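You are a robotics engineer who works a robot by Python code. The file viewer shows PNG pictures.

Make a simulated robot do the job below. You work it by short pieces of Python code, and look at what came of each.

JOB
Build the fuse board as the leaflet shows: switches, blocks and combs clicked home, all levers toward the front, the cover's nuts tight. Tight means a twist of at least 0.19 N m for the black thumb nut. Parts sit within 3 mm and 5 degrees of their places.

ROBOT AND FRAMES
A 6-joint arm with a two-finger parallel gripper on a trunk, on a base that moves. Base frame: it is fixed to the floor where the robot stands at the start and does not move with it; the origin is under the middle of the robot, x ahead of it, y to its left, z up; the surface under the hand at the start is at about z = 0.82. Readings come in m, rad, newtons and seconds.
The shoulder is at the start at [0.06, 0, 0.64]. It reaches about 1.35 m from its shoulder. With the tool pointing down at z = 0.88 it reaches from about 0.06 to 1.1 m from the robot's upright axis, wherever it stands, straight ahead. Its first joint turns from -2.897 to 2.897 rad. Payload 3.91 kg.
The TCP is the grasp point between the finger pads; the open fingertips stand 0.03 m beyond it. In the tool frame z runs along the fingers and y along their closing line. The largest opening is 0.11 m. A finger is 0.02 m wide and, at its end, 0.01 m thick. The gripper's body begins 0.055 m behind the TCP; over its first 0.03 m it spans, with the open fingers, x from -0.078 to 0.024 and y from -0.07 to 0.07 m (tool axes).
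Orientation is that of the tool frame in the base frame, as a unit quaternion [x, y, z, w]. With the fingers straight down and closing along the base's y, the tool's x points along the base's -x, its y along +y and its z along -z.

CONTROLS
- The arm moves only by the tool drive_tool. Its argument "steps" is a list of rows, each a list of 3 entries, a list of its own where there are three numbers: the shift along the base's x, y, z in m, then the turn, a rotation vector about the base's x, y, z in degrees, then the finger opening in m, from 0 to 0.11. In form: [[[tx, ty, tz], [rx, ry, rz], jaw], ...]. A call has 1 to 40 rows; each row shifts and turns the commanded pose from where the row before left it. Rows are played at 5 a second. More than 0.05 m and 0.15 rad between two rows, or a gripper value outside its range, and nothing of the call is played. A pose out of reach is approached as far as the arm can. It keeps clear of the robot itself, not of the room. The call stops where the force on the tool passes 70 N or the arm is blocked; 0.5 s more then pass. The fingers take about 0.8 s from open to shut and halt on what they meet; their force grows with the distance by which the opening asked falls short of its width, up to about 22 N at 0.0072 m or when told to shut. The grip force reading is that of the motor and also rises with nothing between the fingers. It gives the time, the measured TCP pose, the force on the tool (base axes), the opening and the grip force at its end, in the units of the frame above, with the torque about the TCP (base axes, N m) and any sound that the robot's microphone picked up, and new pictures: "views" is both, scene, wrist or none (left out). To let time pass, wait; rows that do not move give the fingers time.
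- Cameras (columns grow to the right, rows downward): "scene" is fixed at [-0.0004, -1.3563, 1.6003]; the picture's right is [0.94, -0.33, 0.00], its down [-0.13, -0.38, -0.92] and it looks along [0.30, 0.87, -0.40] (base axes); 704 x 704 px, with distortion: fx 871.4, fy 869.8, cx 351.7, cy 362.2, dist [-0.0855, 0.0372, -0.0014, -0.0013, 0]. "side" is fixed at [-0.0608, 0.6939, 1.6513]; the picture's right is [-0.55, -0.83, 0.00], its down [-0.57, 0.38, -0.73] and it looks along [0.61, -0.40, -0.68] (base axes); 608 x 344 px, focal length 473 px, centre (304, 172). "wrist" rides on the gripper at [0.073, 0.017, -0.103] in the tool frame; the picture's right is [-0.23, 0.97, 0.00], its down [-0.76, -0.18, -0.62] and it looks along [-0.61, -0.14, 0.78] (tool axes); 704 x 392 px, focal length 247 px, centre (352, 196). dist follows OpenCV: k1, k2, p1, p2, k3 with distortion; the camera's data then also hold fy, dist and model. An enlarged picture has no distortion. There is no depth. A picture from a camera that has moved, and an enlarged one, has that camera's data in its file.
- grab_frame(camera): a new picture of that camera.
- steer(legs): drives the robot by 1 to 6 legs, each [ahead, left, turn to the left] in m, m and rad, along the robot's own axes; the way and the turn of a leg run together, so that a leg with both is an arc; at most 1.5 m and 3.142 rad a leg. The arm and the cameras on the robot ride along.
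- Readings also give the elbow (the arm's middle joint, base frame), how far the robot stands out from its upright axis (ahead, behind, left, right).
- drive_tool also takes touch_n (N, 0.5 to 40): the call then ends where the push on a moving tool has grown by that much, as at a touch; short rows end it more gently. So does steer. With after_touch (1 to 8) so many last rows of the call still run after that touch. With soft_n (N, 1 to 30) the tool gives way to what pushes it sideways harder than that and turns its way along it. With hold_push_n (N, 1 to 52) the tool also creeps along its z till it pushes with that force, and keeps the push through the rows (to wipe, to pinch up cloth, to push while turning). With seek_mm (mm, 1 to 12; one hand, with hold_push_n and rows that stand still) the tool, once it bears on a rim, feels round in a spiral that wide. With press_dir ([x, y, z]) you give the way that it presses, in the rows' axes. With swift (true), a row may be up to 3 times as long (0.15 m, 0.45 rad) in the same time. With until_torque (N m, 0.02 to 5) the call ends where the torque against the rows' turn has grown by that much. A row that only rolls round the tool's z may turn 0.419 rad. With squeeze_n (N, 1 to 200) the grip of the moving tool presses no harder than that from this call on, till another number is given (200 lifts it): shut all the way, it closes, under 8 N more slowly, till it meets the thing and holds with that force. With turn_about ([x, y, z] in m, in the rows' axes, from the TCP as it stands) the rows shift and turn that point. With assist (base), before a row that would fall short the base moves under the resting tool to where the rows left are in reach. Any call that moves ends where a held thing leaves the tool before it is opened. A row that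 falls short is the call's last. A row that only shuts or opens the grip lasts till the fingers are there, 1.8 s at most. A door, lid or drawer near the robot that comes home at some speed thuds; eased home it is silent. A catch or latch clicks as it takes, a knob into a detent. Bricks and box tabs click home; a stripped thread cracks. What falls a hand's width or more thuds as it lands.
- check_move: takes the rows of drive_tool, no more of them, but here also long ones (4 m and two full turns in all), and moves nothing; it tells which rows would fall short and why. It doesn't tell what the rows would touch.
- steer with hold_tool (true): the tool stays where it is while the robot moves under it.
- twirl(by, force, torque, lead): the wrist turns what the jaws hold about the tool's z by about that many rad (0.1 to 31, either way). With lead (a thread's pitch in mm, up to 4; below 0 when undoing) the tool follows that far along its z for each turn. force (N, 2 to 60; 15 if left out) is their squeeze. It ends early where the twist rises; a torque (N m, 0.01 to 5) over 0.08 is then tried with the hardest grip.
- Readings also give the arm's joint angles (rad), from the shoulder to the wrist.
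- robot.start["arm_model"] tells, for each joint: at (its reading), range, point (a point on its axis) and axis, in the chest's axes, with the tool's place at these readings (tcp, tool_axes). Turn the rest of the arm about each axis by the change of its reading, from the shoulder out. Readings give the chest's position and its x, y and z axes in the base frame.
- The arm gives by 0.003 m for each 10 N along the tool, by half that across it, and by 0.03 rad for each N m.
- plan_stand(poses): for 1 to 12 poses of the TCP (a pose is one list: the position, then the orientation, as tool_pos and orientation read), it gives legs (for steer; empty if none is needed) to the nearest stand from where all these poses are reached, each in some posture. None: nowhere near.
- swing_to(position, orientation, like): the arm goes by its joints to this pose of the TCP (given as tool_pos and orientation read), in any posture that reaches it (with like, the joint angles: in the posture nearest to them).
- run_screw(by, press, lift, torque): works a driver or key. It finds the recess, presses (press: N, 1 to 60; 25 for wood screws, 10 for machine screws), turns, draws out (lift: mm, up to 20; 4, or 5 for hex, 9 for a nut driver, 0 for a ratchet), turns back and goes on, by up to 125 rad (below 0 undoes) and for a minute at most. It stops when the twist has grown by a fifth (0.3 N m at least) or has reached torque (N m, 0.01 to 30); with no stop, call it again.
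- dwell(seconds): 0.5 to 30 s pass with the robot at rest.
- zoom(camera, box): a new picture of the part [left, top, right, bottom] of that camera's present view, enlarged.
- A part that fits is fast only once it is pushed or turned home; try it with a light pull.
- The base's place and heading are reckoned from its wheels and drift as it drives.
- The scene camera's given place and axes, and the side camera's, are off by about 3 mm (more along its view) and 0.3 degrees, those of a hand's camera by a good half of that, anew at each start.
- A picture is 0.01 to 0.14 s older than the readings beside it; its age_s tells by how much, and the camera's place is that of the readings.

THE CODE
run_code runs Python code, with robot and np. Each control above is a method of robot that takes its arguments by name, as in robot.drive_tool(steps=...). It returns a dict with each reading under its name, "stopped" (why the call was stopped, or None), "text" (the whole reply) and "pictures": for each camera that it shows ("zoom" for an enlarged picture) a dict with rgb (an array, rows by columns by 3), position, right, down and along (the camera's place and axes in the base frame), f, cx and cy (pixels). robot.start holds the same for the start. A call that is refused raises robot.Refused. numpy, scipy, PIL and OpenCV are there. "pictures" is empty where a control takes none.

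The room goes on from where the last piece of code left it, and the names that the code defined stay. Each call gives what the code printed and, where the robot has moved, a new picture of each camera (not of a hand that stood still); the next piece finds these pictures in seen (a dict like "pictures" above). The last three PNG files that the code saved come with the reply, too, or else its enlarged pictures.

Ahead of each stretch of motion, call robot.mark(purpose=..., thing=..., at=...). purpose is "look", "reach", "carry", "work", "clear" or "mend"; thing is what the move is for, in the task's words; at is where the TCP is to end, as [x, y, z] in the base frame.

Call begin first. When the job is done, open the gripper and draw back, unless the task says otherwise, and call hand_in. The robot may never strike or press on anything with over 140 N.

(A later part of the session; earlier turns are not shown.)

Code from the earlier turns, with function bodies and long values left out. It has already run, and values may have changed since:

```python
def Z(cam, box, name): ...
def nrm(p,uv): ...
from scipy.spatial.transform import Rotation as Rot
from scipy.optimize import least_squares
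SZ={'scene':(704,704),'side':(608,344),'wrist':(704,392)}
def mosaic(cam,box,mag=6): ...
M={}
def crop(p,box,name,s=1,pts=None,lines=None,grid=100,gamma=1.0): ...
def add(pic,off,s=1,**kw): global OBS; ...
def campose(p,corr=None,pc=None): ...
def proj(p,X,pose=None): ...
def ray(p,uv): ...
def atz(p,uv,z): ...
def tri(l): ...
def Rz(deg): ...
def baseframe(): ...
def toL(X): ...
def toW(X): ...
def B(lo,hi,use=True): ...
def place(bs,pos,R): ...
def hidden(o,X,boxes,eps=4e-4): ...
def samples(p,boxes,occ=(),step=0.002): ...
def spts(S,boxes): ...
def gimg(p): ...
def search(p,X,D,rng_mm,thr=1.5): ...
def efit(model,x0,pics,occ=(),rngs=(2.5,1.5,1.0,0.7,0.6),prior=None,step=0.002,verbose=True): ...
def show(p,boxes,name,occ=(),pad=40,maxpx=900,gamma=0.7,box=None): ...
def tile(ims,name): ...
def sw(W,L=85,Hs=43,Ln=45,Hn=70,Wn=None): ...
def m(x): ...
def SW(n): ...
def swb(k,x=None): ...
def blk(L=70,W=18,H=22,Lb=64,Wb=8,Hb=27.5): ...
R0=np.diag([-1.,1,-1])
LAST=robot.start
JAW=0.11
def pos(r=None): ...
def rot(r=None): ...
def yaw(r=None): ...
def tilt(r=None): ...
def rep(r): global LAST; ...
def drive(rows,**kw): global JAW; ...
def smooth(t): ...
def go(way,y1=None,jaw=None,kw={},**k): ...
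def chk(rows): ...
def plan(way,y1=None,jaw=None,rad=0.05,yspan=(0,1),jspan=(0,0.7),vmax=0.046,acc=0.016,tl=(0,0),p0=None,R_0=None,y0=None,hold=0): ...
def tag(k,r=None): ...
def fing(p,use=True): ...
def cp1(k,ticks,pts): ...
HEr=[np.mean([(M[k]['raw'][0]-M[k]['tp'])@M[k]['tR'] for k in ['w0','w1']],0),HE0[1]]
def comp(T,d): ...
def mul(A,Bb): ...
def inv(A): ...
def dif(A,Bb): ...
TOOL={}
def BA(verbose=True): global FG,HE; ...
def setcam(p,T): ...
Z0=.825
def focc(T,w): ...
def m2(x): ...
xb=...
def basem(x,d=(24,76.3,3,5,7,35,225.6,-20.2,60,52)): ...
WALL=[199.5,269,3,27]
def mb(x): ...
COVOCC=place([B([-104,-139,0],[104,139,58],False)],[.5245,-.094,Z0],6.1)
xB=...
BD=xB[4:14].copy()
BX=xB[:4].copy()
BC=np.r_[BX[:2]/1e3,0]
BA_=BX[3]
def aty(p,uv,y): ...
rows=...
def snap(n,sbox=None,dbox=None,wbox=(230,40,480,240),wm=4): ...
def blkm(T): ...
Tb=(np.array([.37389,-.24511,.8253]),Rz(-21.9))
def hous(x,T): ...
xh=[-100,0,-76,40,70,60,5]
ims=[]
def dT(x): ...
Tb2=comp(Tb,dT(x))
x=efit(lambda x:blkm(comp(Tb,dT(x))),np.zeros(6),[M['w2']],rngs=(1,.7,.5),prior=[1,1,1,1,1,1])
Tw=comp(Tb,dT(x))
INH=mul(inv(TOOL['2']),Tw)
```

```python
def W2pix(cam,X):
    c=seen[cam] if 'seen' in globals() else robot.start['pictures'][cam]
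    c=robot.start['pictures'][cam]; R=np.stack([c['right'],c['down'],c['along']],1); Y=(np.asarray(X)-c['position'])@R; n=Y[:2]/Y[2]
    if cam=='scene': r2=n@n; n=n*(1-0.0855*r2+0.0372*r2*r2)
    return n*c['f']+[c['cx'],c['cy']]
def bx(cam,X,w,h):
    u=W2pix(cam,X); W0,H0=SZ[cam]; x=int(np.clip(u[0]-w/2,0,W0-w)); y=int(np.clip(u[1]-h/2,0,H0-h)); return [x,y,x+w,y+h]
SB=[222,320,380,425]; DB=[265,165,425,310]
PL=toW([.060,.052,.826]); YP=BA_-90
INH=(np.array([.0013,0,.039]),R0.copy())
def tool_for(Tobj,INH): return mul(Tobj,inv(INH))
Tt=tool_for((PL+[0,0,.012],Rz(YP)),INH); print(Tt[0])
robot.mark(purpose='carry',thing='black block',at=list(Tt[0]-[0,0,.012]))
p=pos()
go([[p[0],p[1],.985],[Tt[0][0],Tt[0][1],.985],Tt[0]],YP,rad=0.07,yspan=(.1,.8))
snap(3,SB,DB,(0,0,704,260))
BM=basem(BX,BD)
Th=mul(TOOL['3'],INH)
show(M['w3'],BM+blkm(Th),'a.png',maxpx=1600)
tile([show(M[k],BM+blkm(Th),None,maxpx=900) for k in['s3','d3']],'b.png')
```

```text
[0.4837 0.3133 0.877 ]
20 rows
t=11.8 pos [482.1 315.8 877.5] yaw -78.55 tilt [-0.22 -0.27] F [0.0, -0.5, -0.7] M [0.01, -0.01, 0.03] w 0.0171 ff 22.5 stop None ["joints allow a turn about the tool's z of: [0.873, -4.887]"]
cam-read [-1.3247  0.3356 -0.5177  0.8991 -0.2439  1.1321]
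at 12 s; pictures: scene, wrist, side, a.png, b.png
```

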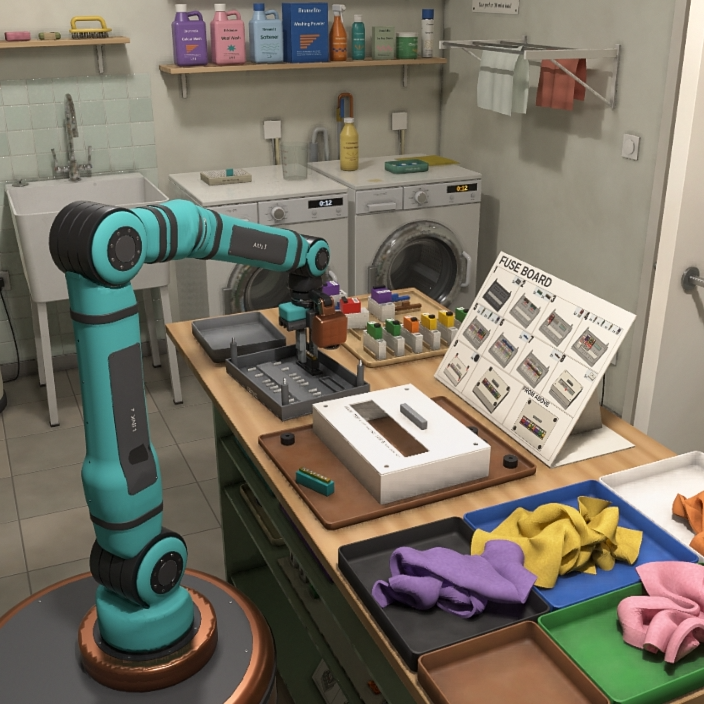

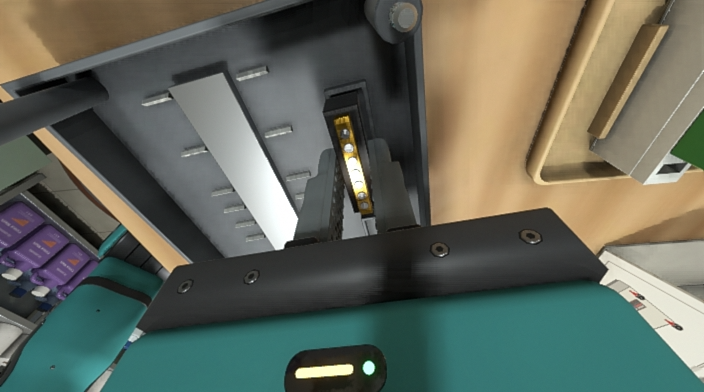

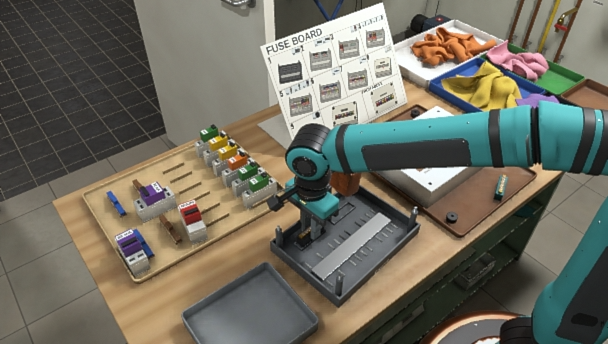

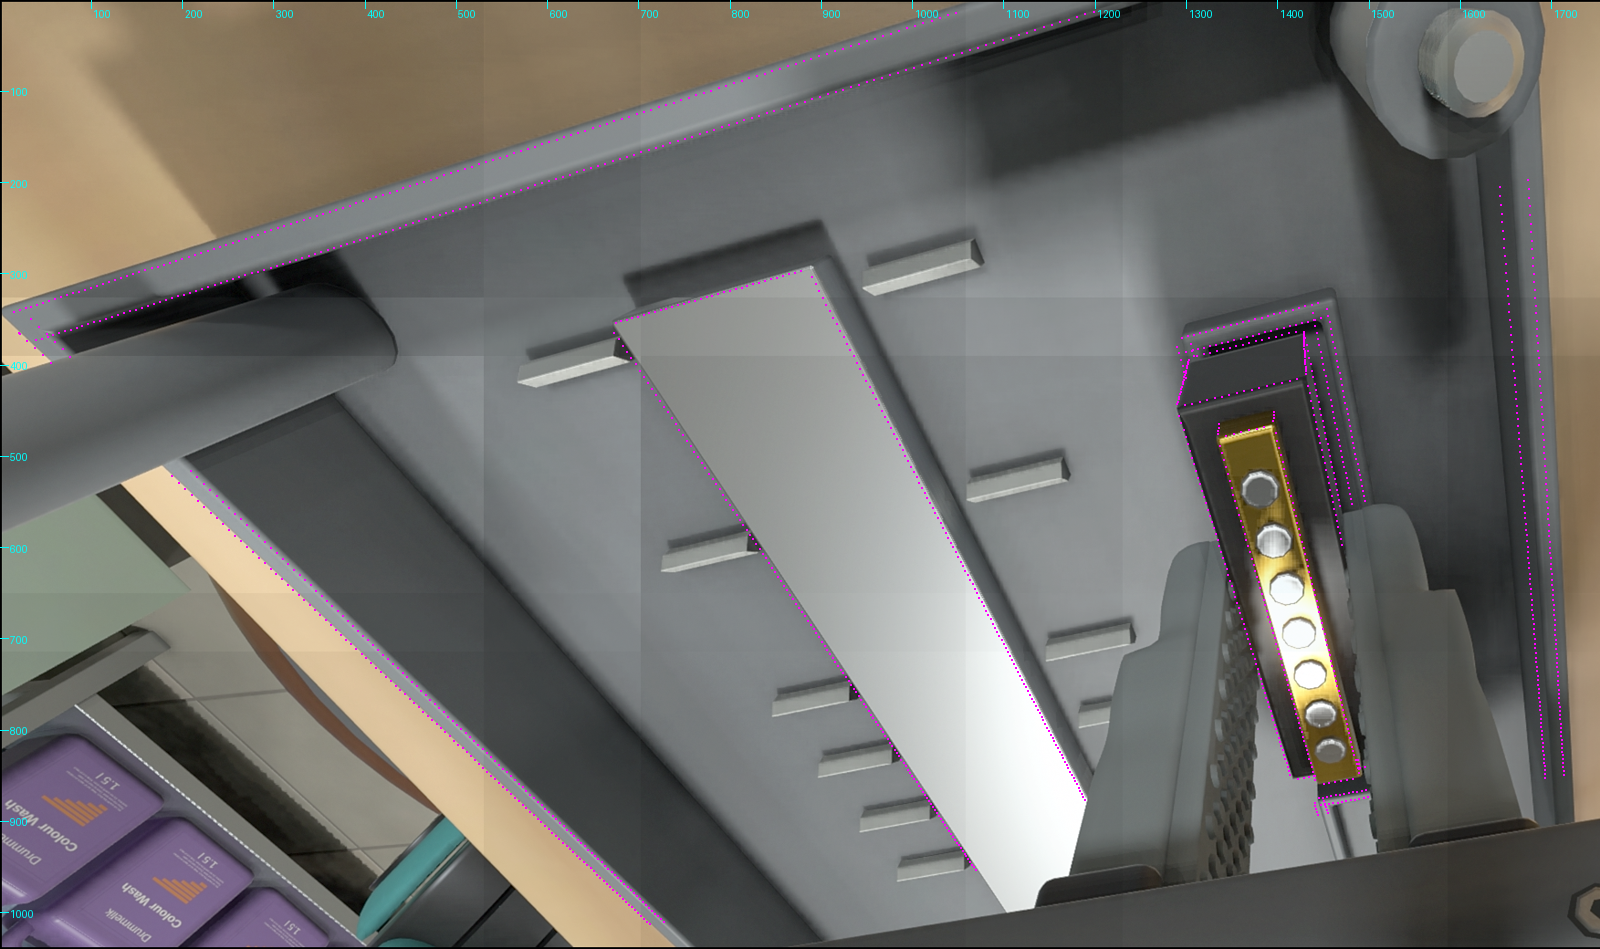

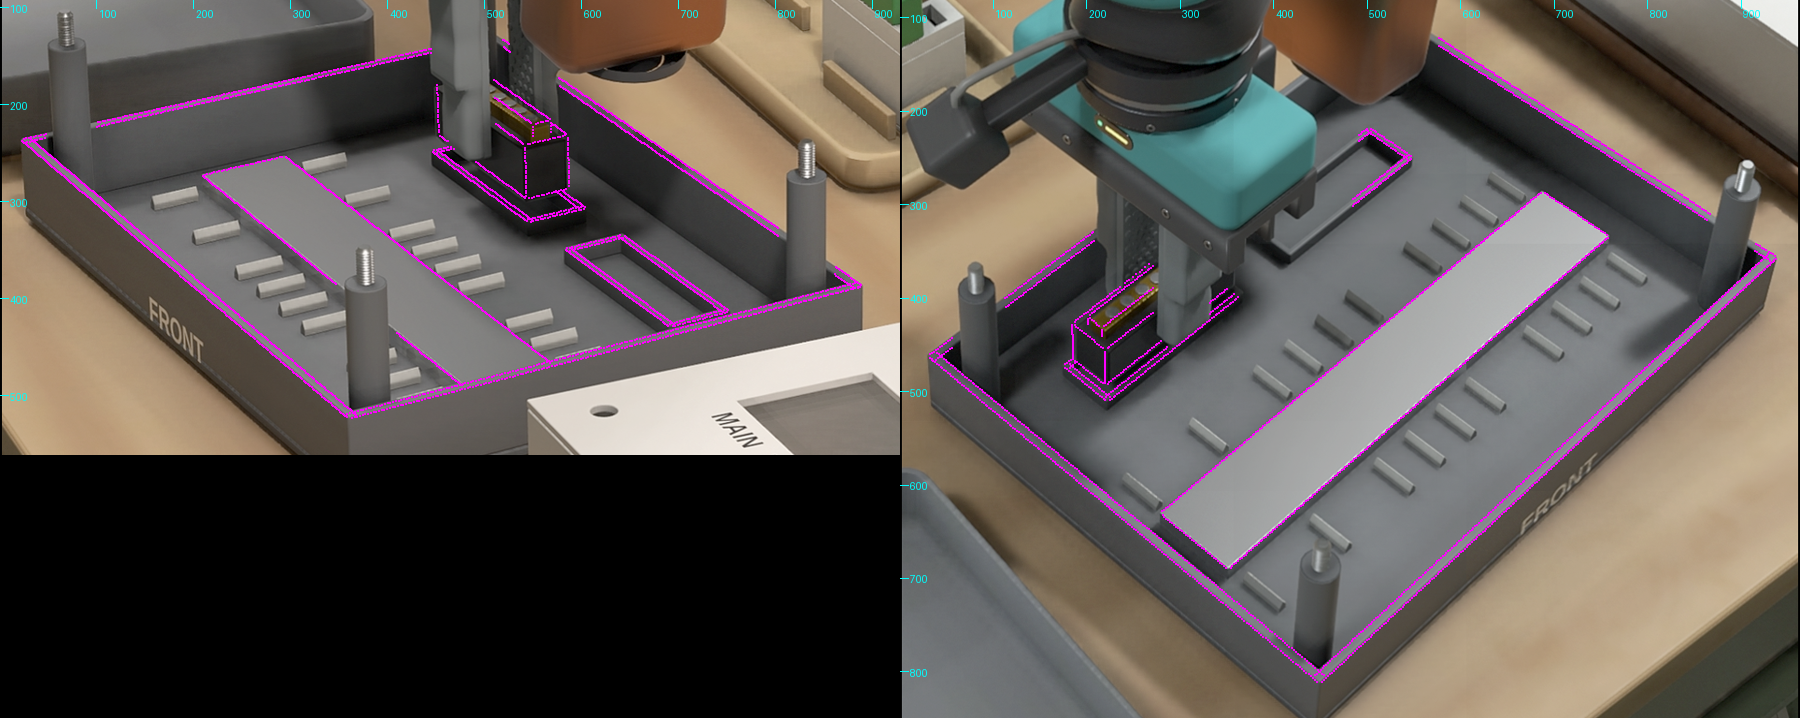

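```python
def ribs(x):
    bs=[]
    for v in[108,72,36,18,0,-18,-54,-72,-90,-108]:
        for a,b in[(2,20),(-60,-42)]: bs.append(B([a,v-.01,4.6],[b,v+.01,4.8],'toponly'))
    return place(bs,np.array(x[:3])/1e3,x[3])
BM=basem(BX,BD)+ribs(BX)
def locate(n,boxes,occ=(),rngs=(2,1.2,.8,.5,.4),prior=(1,1,1,.2,.2,.2),step=.003):
    p=M['w'+str(n)]; T=TOOL[str(n)]
    def mdl(x):
        Tn=comp(T,dT(x)); A=mul(T,inv(Tn)); return place(boxes,A[0],A[1])
    x=efit(mdl,np.zeros(6),[p],occ,rngs=rngs,prior=prior,step=step)
    Tn=comp(T,dT(x)); TOOL[str(n)]=Tn; setcam(p,mul(Tn,HE))
    for c in 'wsd':
        if c+str(n) in M: M[c+str(n)]['occ']=focc(Tn,M[c+str(n)]['w'])[:(5 if c=='w' else 7)]
    R=Tn[1]; print('tool',Tn[0]*1e3,'minus read',(Tn[0]-p['tp'])*1e3,Rot.from_matrix(R@p['tR'].T).as_rotvec(degrees=True))
    return Tn
def noedge(bs): return [dict(b,use=False) for b in bs]
T3=locate(3,BM,noedge(blkm(Th)))
def inhand(n,mdl,INH,cams='w',occ=(),prior=(1,.3,1,.3,.5,.3),rngs=(1.2,.8,.5,.4)):
    T=TOOL[str(n)]
    x=efit(lambda x:mdl(mul(T,comp(INH,dT(x)))),np.zeros(6),[M[c+str(n)] for c in cams],occ,rngs=rngs,prior=prior)
    return comp(INH,dT(x))
def report(Tobj,P,Y,lab=''):
    d=(Tobj[0]-P)@Rz(BA_)*1e3; r=Rz(BA_).T@Rot.from_matrix(Tobj[1]@Rz(Y).T).as_rotvec(degrees=True); print(lab,'off(u,v,z)',np.round(d,2),'rot',np.round(r,2))
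for cams in['w','sd','wsd']:
    I=inhand(3,blkm,INH,cams,occ=noedge(BM)); report(mul(T3,I),PL,YP,cams)
Th=mul(T3,I)
show(M['w3'],BM+blkm(Th),'a.png',maxpx=1400,box=[500,200,1750,1000])
def bbox(p,X,r):
    u=proj(p,X); return [int(u[0]-r),int(u[1]-r),int(u[0]+r),int(u[1]+r)]
tile([show(M[k],BM+blkm(Th),None,maxpx=800,box=bbox(M[k],Th[0],130),gamma=.5) for k in['s3','d3']],'b.png')
```

```text
fit [-0.42 -1.29  1.47  0.21 -0.05 -0.04] n 469 med 0.47
tool [481.2202 314.5092 876.2943] minus read [-0.8798 -1.2908 -1.2057] [-0.1005  0.2238  0.0088]
fit [ 0.71  0.03 -0.88  0.19 -0.21  0.24] n 169 med 0.6
w off(u,v,z) [-2.18  0.75 10.41] rot [-0.53 -0.17  0.03]
fit [-0.72  0.69  0.71  2.54  1.58  0.62] n 281 med 0.84
sd off(u,v,z) [-1.51  2.19 11.99] rot [ 1.25 -2.52  0.42]
fit [-0.17  0.18  0.14  0.29  0.98  0.1 ] n 414 med 0.78
wsd off(u,v,z) [-2.02  1.64 11.42] rot [ 0.66 -0.27 -0.11]
at 12 s; pictures: a.png, b.png
```

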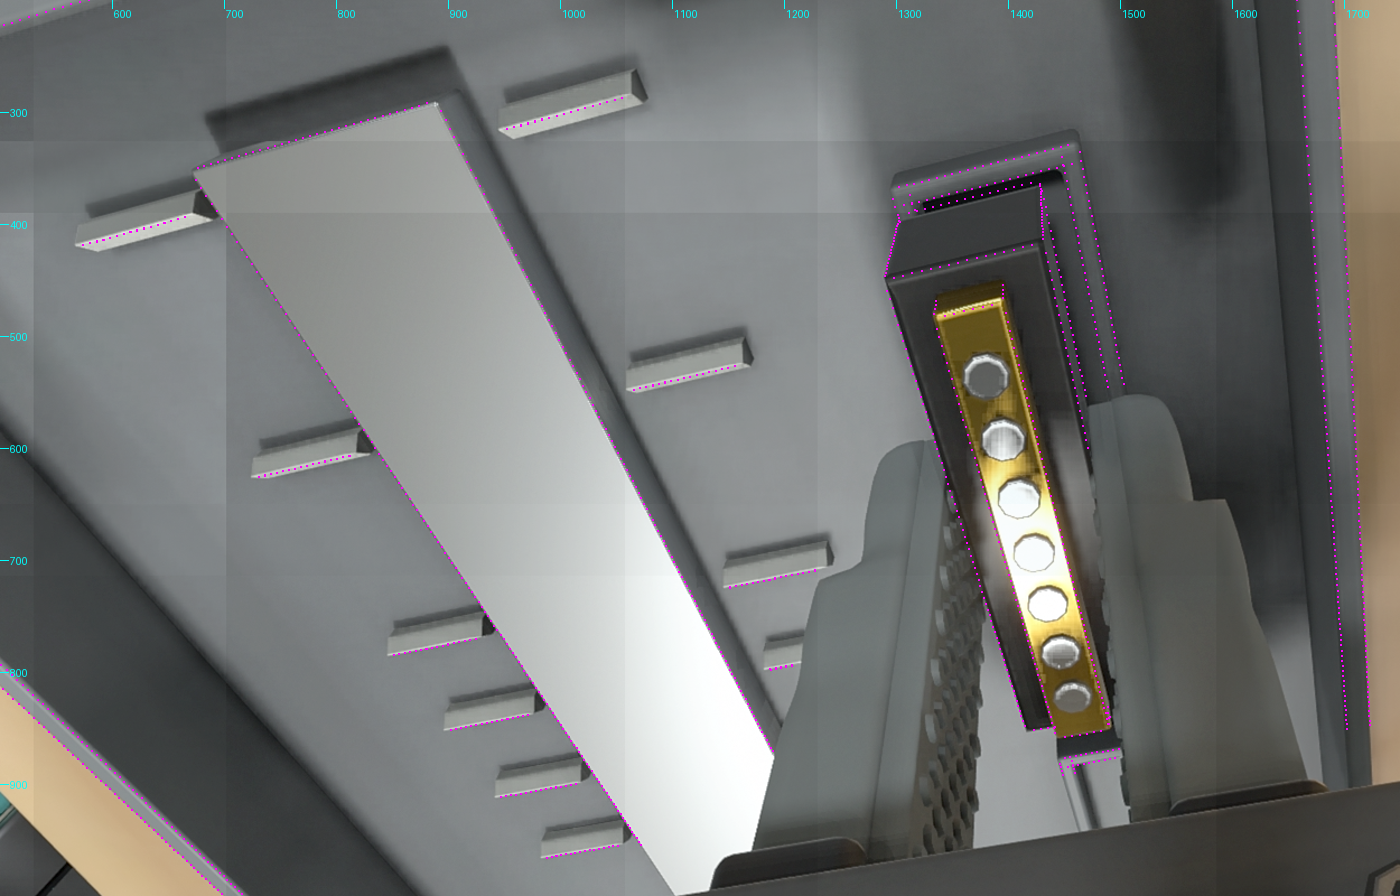

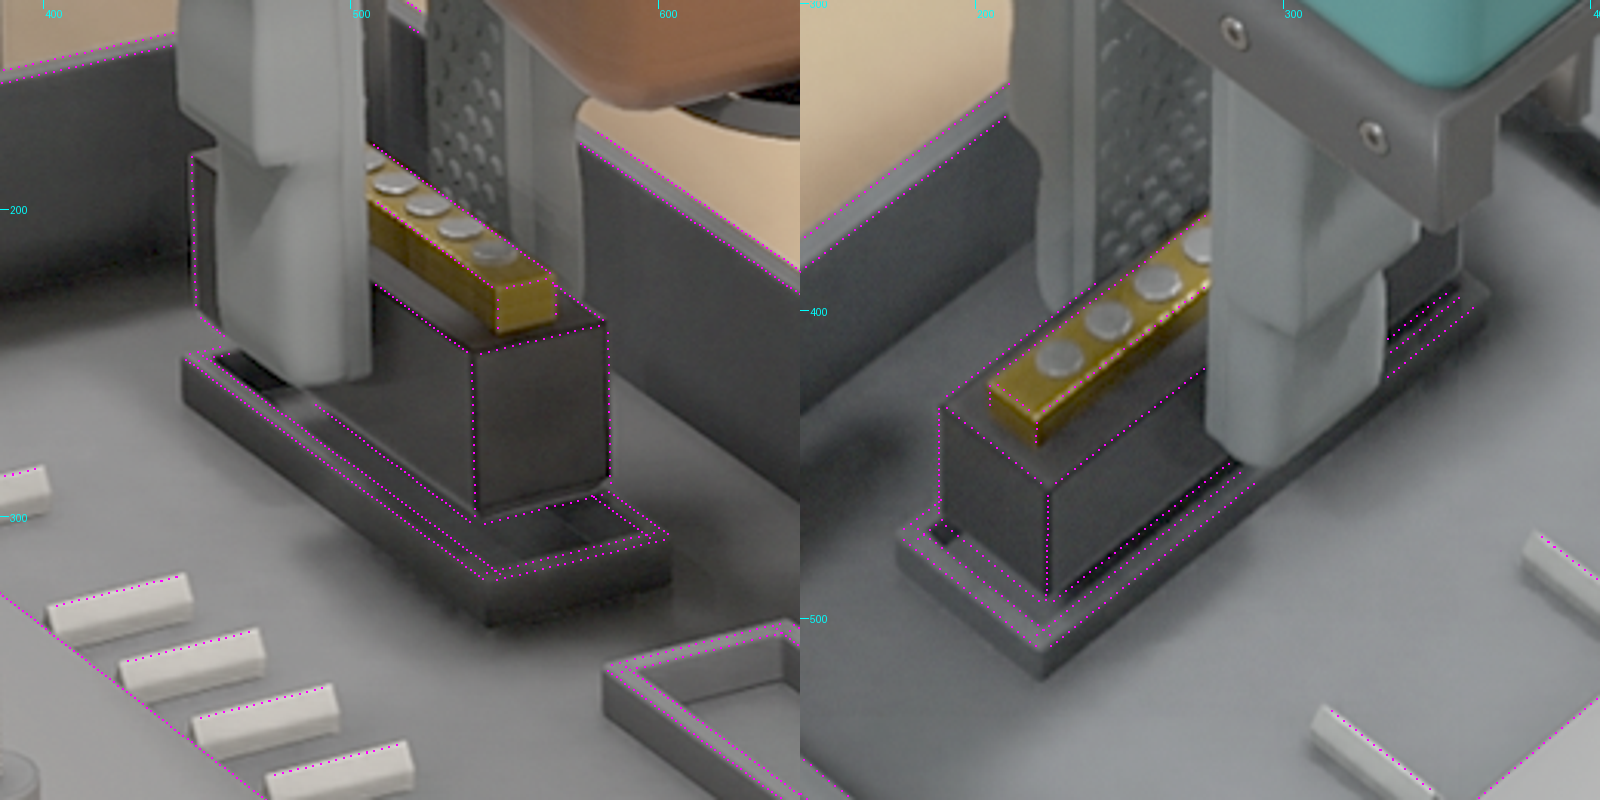

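```python
def pfit(T0,obs,prior=(3,3,3,.3,.3,.3)):
    def res(x):
        T=comp(T0,dT(x)); return np.concatenate([(proj(p,T[0]+T[1]@(np.array(X)*1e-3))-uv) for p,X,uv in obs]+[x/np.array(prior)])
    s=least_squares(res,np.zeros(6)); print('res',np.round(s.fun[:-6],1)); return comp(T0,dT(s.x))
Th0=mul(T3,INH)
ow=[(M['w3'],[-24+8*i,0,28.5],np.array(u)/1.12+[500,200]) for i,u in enumerate([(986,376),(1003,440),(1019,498),(1034,553),(1048,604),(1060,652),(1072,697)])]
bs=bbox(M['s3'],Th[0],130); bd=bbox(M['d3'],Th[0],130)
os_=[(M['s3'],[24-8*i,0,28.5],np.array(u)/3.077+bs[:2]) for i,u in enumerate([(493,251),(460,227),(428,205),(396,182)])]
od=[(M['d3'],[-24+8*i,0,28.5],(np.array(u)-[800,0])/3.077+bd[:2]) for i,u in enumerate([(1059,357),(1108,320),(1158,282)])]
for lab,o in[('w',ow),('sd',os_+od),('all',ow+os_+od)]:
    Tq=pfit(Th0,o); report(Tq,PL,YP,lab)
print(mul(inv(T3),Tq)[0]*1e3)
print('cmd expected',Tt[0]*1e3,'true',T3[0]*1e3, 'yaw',np.degrees(np.arctan2((T3[1]@R0)[1,0],(T3[1]@R0)[0,0])))
```

```text
res [ 0.2 -0.1  0.2 -0.4  0.   0.4 -0.2  0.2 -0.5  0.3  0.2 -0.   0.1 -0.3]
w off(u,v,z) [-2.17  1.28 10.71] rot [-0.32  0.02 -0.13]
res [ 0.1 -0.3  0.3  0.1  0.1 -0.2  0.1 -0.1  0.2  0.4  0.3  0.1 -0.1  0.2]
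sd off(u,v,z) [-2.03  1.36 11.22] rot [-0.25  0.02 -0.3 ]
res [ 0.2 -0.3  0.3 -0.5  0.2  0.5 -0.1  0.4 -0.4  0.5  0.3  0.2  0.3 -0.1 -0.2 -0.2 -0.1  0.2 -0.2 -0.1 -0.3 -0.1  0.   0.9  0.1  0.6 -0.4  0.7]
all off(u,v,z) [-2.1   1.64 11.15] rot [-0.11  0.02 -0.17]
[ 1.4682  0.1025 39.1354]
cmd expected [483.7053 313.2987 877.    ] true [481.2202 314.5092 876.2943] yaw -78.54506711240963
at 12 s; pictures: none, as the robot has not moved
```

```python
def dL(u,v,z): return Rz(BA_)@np.array([u,v,z])*1e-3
Z3=np.zeros(3)
robot.mark(purpose='carry',thing='black block',at=list(pos()+dL(2.05,-1.4,-11.1)))
rows=[[dL(1.2,-.8,-1),[0,0,.1],0],[dL(.85,-.6,-1.5),[0,0,.1],0]]+[[dL(0,0,-1.5),Z3,0]]*10
r=drive(rows,touch_n=10)
snap(4,SB,DB,(130,0,470,260))
T4=locate(4,BM,noedge(blkm(mul(TOOL['4'],INH))))
INH=mul(inv(T3),Tq); Th=mul(T4,INH); report(Th,PL,YP)
tile([show(M[k],BM+blkm(Th),None,maxpx=800,box=bbox(M[k],Th[0],130),gamma=.5) for k in['s4','d4']],'b.png')
```

```text
t=14.8 pos [484.5 313.7 866. ] yaw -78.39 tilt [ 0.02 -0.16] F [-2.8, 1.4, 1.6] M [0.02, 0.01, 0.02] w 0.0171 ff 22.8 stop stopped in row 12: the force on the tool changed by as much as was asked; the commanded pose now lies on the row's line, as far along as the tool got ["joints allow a turn about the tool's z of: [0.873, -4.887]", 'heard: snap', "stopped in row 12: the force on the tool changed by as much as was asked; the commanded pose now lies on the row's line, as far along as the tool got"]
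cam-read [-0.1529 -0.1555 -0.7747  1.4644 -0.8087  2.3276]
fit [ 0.14 -0.72  1.32  0.23  0.04 -0.  ] n 358 med 0.42
tool [483.7095 313.5975 865.0618] minus read [-0.7905 -0.1025 -0.9382] [-0.0361  0.2658 -0.0659]
 off(u,v,z) [ 0.1   0.46 -0.07] rot [ 0.21  0.11 -0.08]
at 15 s; pictures: scene, wrist, side, b.png
```

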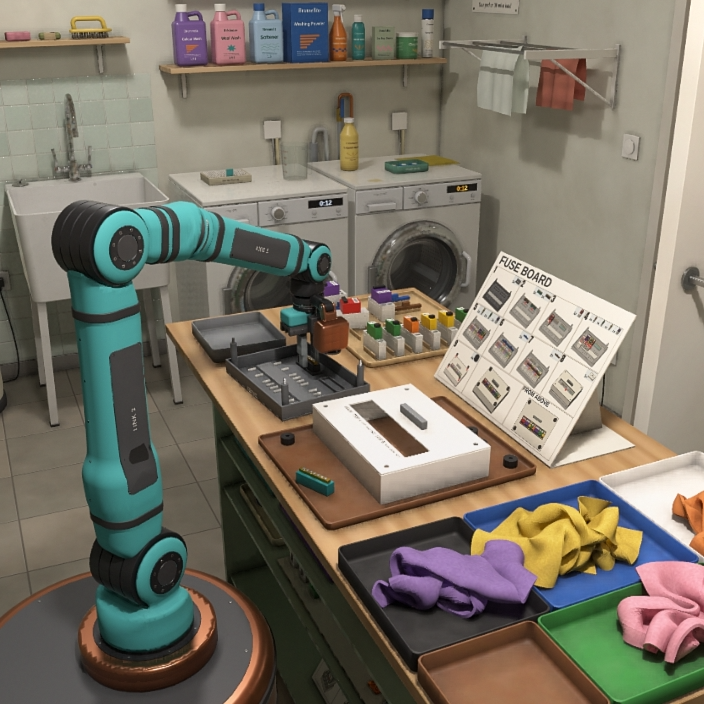

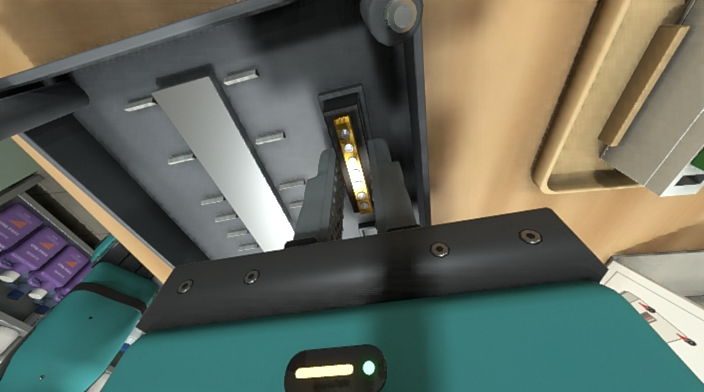

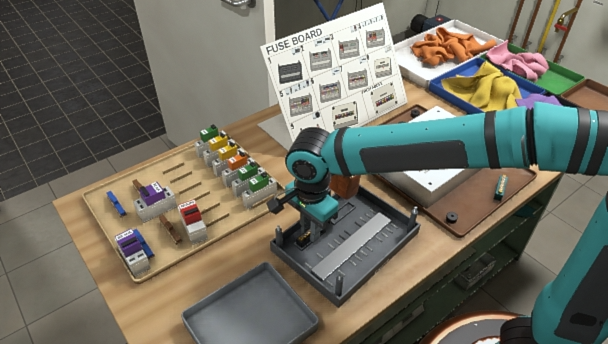

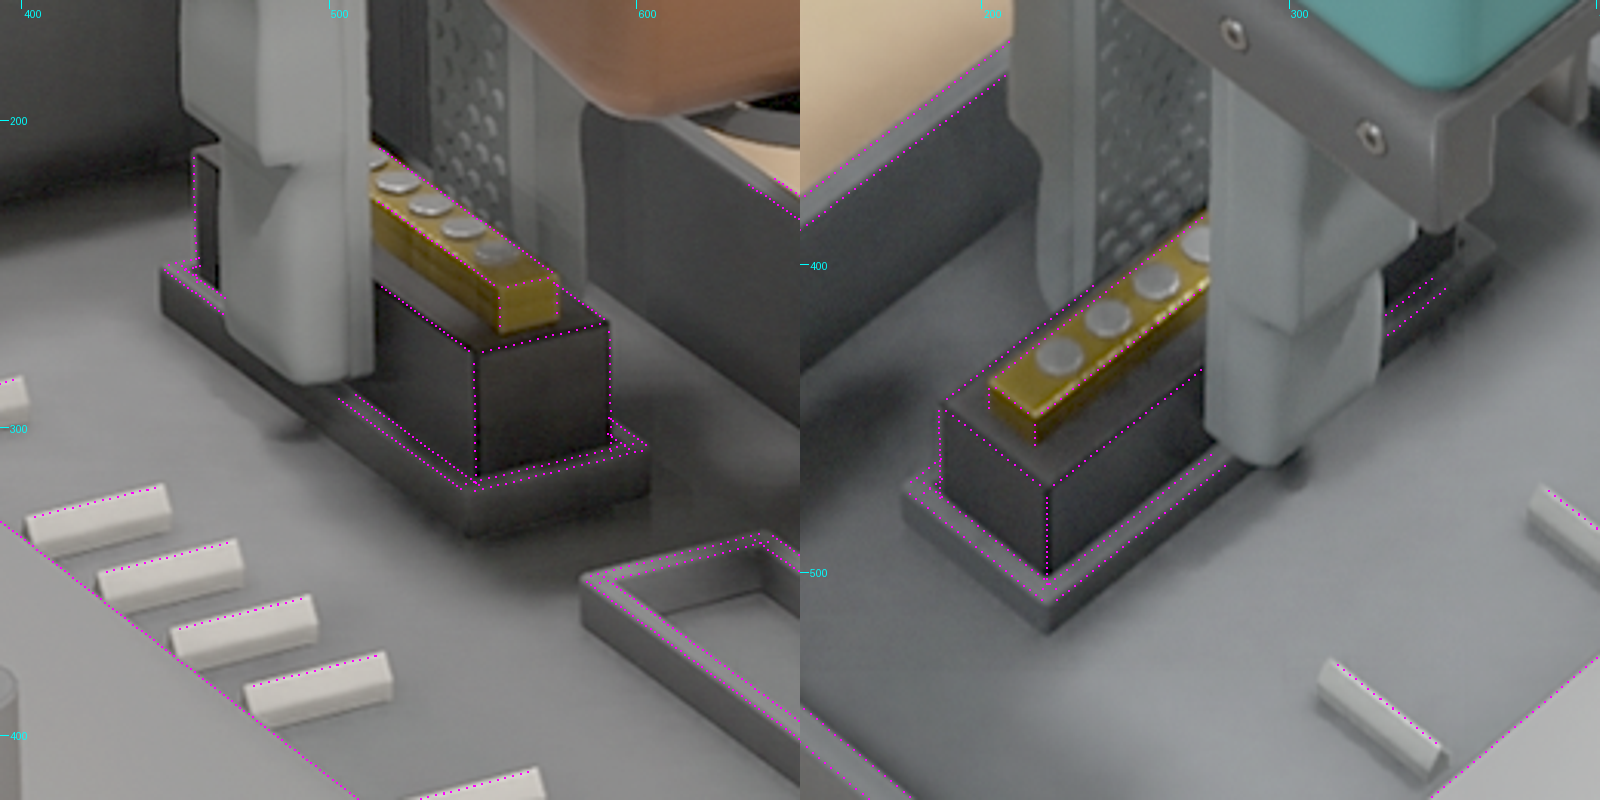

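```python
def pull(d=1.5,n=3):
    z0=pos()[2]
    r=drive([[np.array([0,0,d*1e-3]),Z3,JAW]]+[[Z3,Z3,JAW]]*n)
    print('rise',(pos()[2]-z0)*1e3, {k:v for k,v in r.items() if 'mean' in k})
    return r
robot.mark(purpose='work',thing='black block',at=list(pos()))
r=pull(1.5); print(r['text'])
```

```text
t=15.6 pos [484.5 313.6 866. ] yaw -78.39 tilt [ 0.02 -0.16] F [-2.2, 4.9, -4.3] M [0.04, -0.03, -0.03] w 0.0171 ff 22.0 stop None ['mean force: [-1.34, 4.63, -3.7]', "joints allow a turn about the tool's z of: [0.873, -4.887]"]
rise 0.0 {'mean force': [-1.34, 4.63, -3.7]}
clock: 15.6
tool_pos: [0.4845, 0.3136, 0.866]
orientation: [0.632, 0.775, 0.001, 0.001]
force: [-2.2, 4.9, -4.3]
mean force: [-1.34, 4.63, -3.7]
moment: [0.04, -0.03, -0.03]
grip_width: 0.0171
finger_force: 22.0
joint angles: [-0.637, -0.08, 0.0, 2.033, 0.0, 1.183, 2.007]
elbow: [0.0557, 0.0009, 1.2365]
joints allow a turn about the tool's z of: [0.873, -4.887]
robot x, y, heading: [0.001, 0.0007, 0.004]
stands out: [0.552, 0.305, 0.415, 0.305]
chest position: [0.0615, 0.0005, 0.6388]
chest axes: [[1.0, 0.0001, -0.0023], [-0.0001, 1.0, -0.0015], [0.0023, 0.0015, 1.0]]
at 16 s; pictures: scene, wrist, side
```

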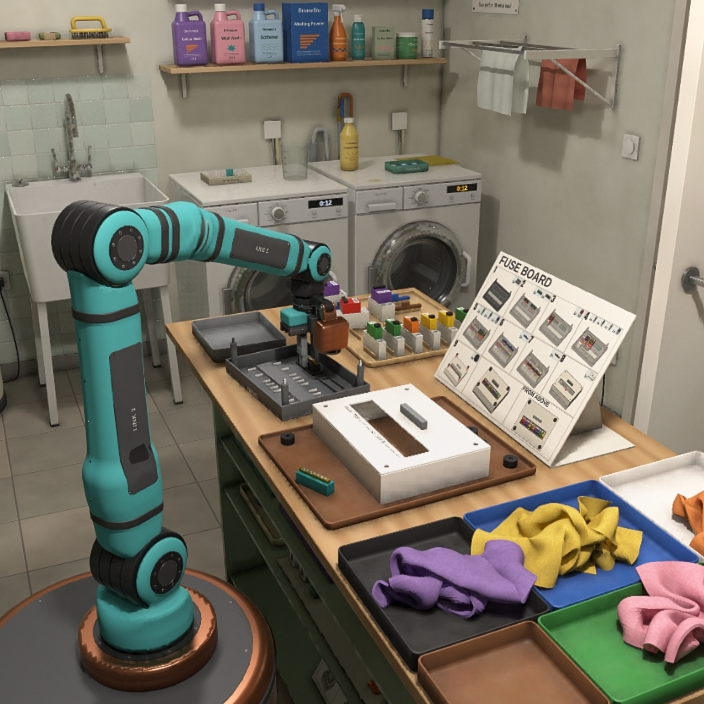

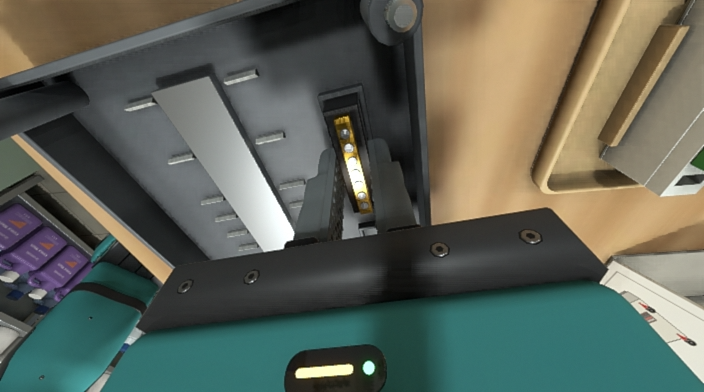

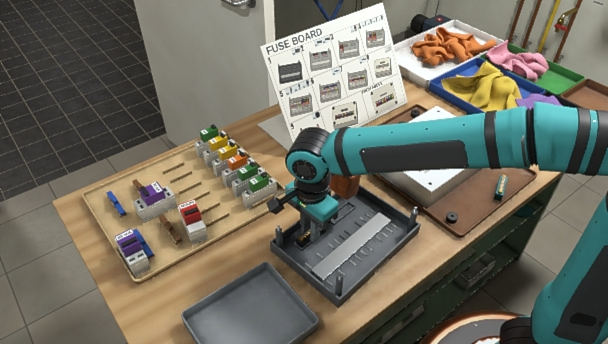

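```python
def est():
    return TOOL[LASTN]
def Fm(r=None):
    r=r or LAST; return np.array(r.get('mean force',r['force']))
def sag(P):
    # the trunk leans a little toward the arm
    P=np.asarray(P); tx=0.0001+0.0040*P[0]; ty=0.0003+0.0034*P[1]
    return np.array([0,ty*P[2],-tx*P[0]-ty*P[1]])
def free(T):
    F=Fm(); return T[0]-F*np.array([.00015,.00015,.0003])
def shut(j=0.0): return [[Z3,Z3,j]]
p=free(T4); G=np.array([.3521,-.1575,.8658]); G=G-(sag(G)-sag(p))
robot.mark(purpose='clear',thing='black block',at=[p[0],p[1],.96])
drive(shut(0.032))
robot.mark(purpose='reach',thing='teal block',at=list(G))
rows=plan([[p[0],p[1],.975],[G[0],G[1],.975],G],-59.33,0.032,p0=p,R_0=T4[1],rad=0.06,yspan=(.15,.8))
drive(rows+shut())
snap(5,bx('scene',G-[0,0,.02],117,117),bx('side',G-[0,0,.03],101,57))
Tb=(np.array([.3521,-.1575,.8253]),Rz(-59.33))
I=inhand(5,blkm,(np.array([0,0,.040]),R0.copy()),'w',prior=(2,.2,2,.2,.3,.2),rngs=(2.5,1.5,.8,.5,.4)); print(I[0]*1e3)
tile([show(M[k],blkm(mul(TOOL['5'],I)),None,maxpx=600) for k in['w5','s5','d5']],'a.png')
```

```text
t=17.1 pos [484.  314.  865.8] yaw -78.39 tilt [ 0.02 -0.16] F [0.7, 0.8, 0.3] M [0.04, 0.02, 0.02] w 0.032 ff 0.1 stop None ['mean force: [0.6, -0.06, -1.33]', "joints allow a turn about the tool's z of: [0.873, -4.887]"]
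t=21.9 pos [ 352.8 -159.   867.1] yaw -59.33 tilt [-0.16 -0.04] F [0.2, -0.5, 0.4] M [-0.03, 0.0, -0.01] w 0.0171 ff 22.6 stop None ["joints allow a turn about the tool's z of: [2.443, -3.491]"]
cam-read [-0.7501 -0.4441 -2.0902 -0.7717 -3.8367  0.357 ]
fit [-1.34  0.08 -1.6   0.26  1.   -0.01] n 167 med 0.57
[ 1.3357  0.0845 41.6038]
at 22 s; pictures: scene, wrist, side, a.png
```

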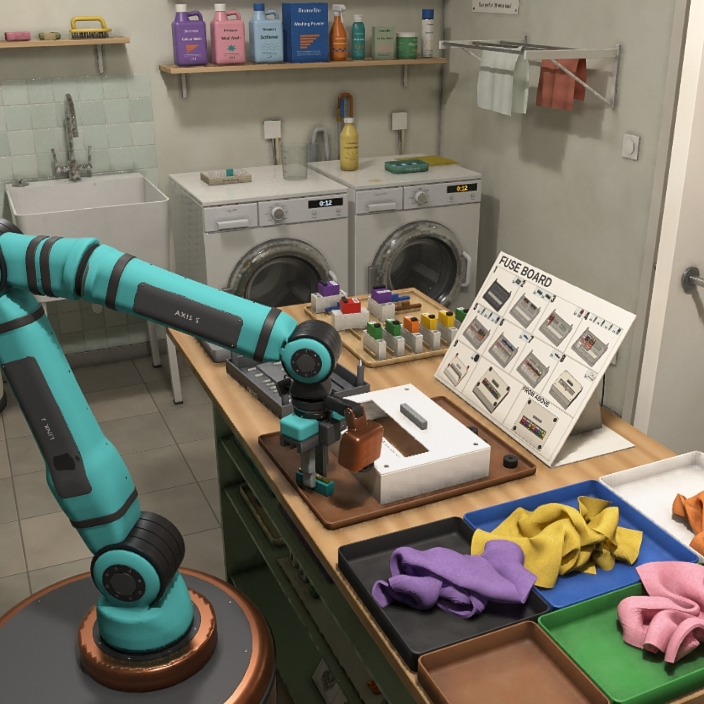

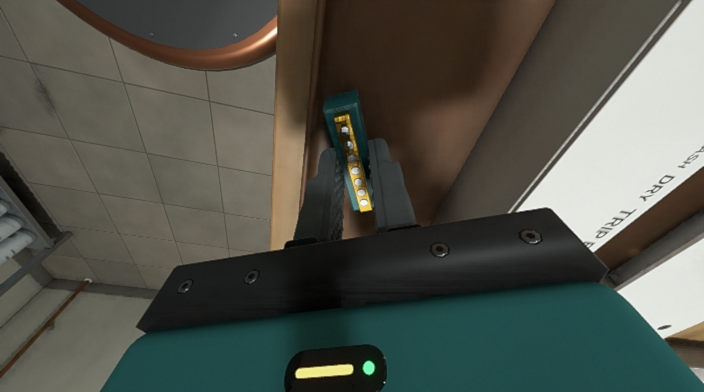

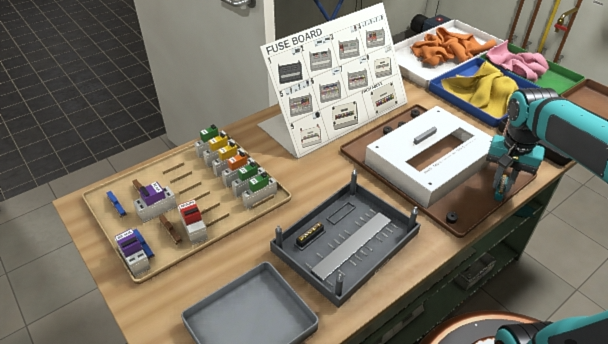

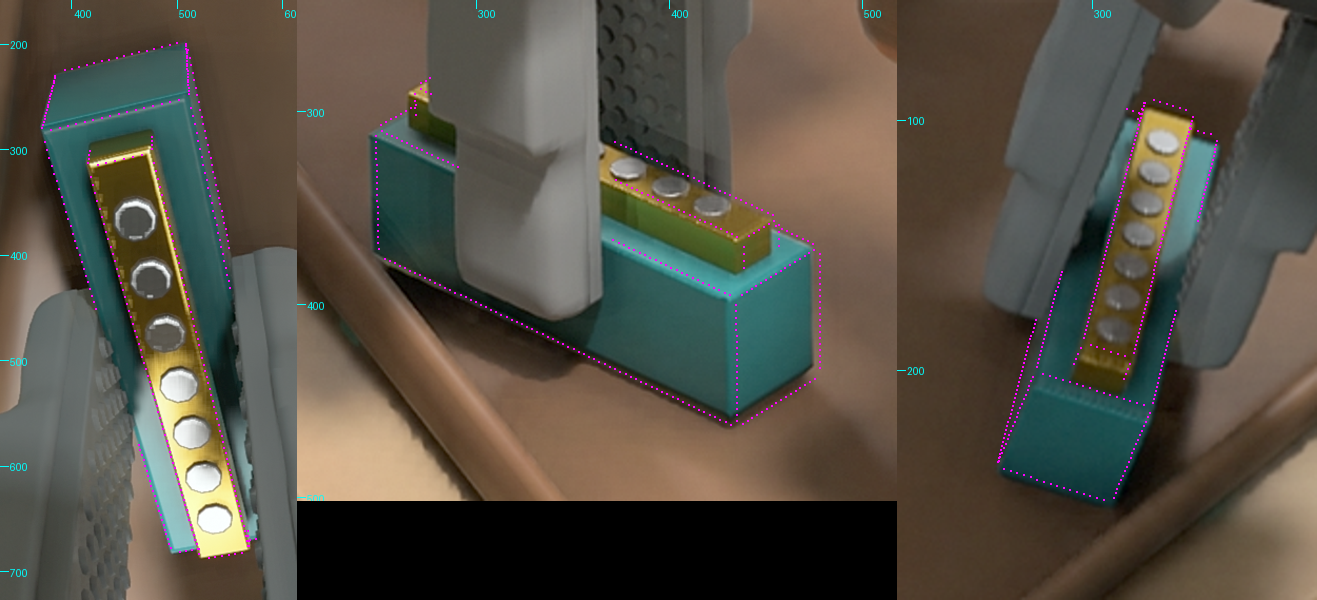

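```python
x=efit(lambda x:blkm(comp(Tb,dT(x))),np.zeros(6),[M['s5'],M['d5']],rngs=(1.5,1,.7,.5),prior=[1,1,.1,.03,.03,.5])
Tb2=comp(Tb,dT(x)); INH=(np.array([.0015,.0001,.0413]),R0.copy())
T5=mul(Tb2,inv(INH)); print(T5[0]*1e3, G*1e3)
PR=toW([.060,-.052,.826])
Tt=tool_for((PR+[0,0,.011],Rz(YP)),INH)
p=T5[0]; G=Tt[0]-(sag(Tt[0])-sag(p))
robot.mark(purpose='carry',thing='teal block',at=list(Tt[0]-[0,0,.011]))
go([[p[0],p[1],.985],[G[0],G[1],.985],G],YP,p0=p,rad=0.06,yspan=(.1,.8))
snap(6,SB,DB,(0,0,520,260))
BLK=blkm((PL,Rz(YP)))
T6=locate(6,BM,noedge(blkm(mul(TOOL['6'],INH))+BLK))
print('err',(T6[0]-Tt[0])*1e3)
for cams in['w','sd','wsd']:
    I=inhand(6,blkm,INH,cams,occ=noedge(BM+BLK),prior=(1,.3,1,.05,.05,.1)); report(mul(T6,I),PR,YP,cams)
report(mul(T6,INH),PR,YP,'nom')
Th=mul(T6,I)
show(M['w6'],BM+BLK+blkm(Th),'a.png',maxpx=1400,box=[300,0,1750,1000])
tile([show(M[k],BM+BLK+blkm(Th),None,maxpx=800,box=bbox(M[k],Th[0],130),gamma=.5) for k in['s6','d6']],'b.png')
```

```text
fit [-0.09 -0.75  0.26  0.    0.37 -0.16] n 321 med 0.69
[ 352.222  -159.3818  866.8449] [ 352.1    -156.1148  864.9564]
16 rows
t=25.7 pos [504.9 214.3 877.9] yaw -78.07 tilt [-0.04 -0.41] F [0.2, 1.2, -0.4] M [0.01, 0.0, -0.01] w 0.0171 ff 22.1 stop None ["joints allow a turn about the tool's z of: [1.047, -4.712]"]
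cam-read [-1.6374  1.3757 -0.4824 -1.6638 -0.7827  1.9765]
fit [ 0.14 -0.93  1.63  0.27  0.05  0.01] n 505 med 0.41
tool [504.8126 213.5812 876.5111] minus read [-0.0874 -0.7188 -1.3889] [-0.0224  0.2263 -0.0715]
err [ 0.143   2.3518 -1.7889]
fit [ 0.69 -0.03 -1.14  0.5   0.01  0.05] n 168 med 0.51
w off(u,v,z) [0.71 1.51 8.07] rot [-0.09 -0.66  0.24]
fit [-1.08  0.98  0.44  2.56  0.84  0.33] n 290 med 0.6
sd off(u,v,z) [1.71 3.29 9.65] rot [ 0.75 -2.72  0.53]
fit [-0.72  0.77  0.39  1.97  0.57  0.02] n 450 med 0.59
wsd off(u,v,z) [1.5  2.92 9.6 ] rot [ 0.48 -2.14  0.22]
nom off(u,v,z) [0.73 2.2  9.21] rot [-0.1  -0.17  0.2 ]
at 26 s; pictures: scene, wrist, side, a.png, b.png
```

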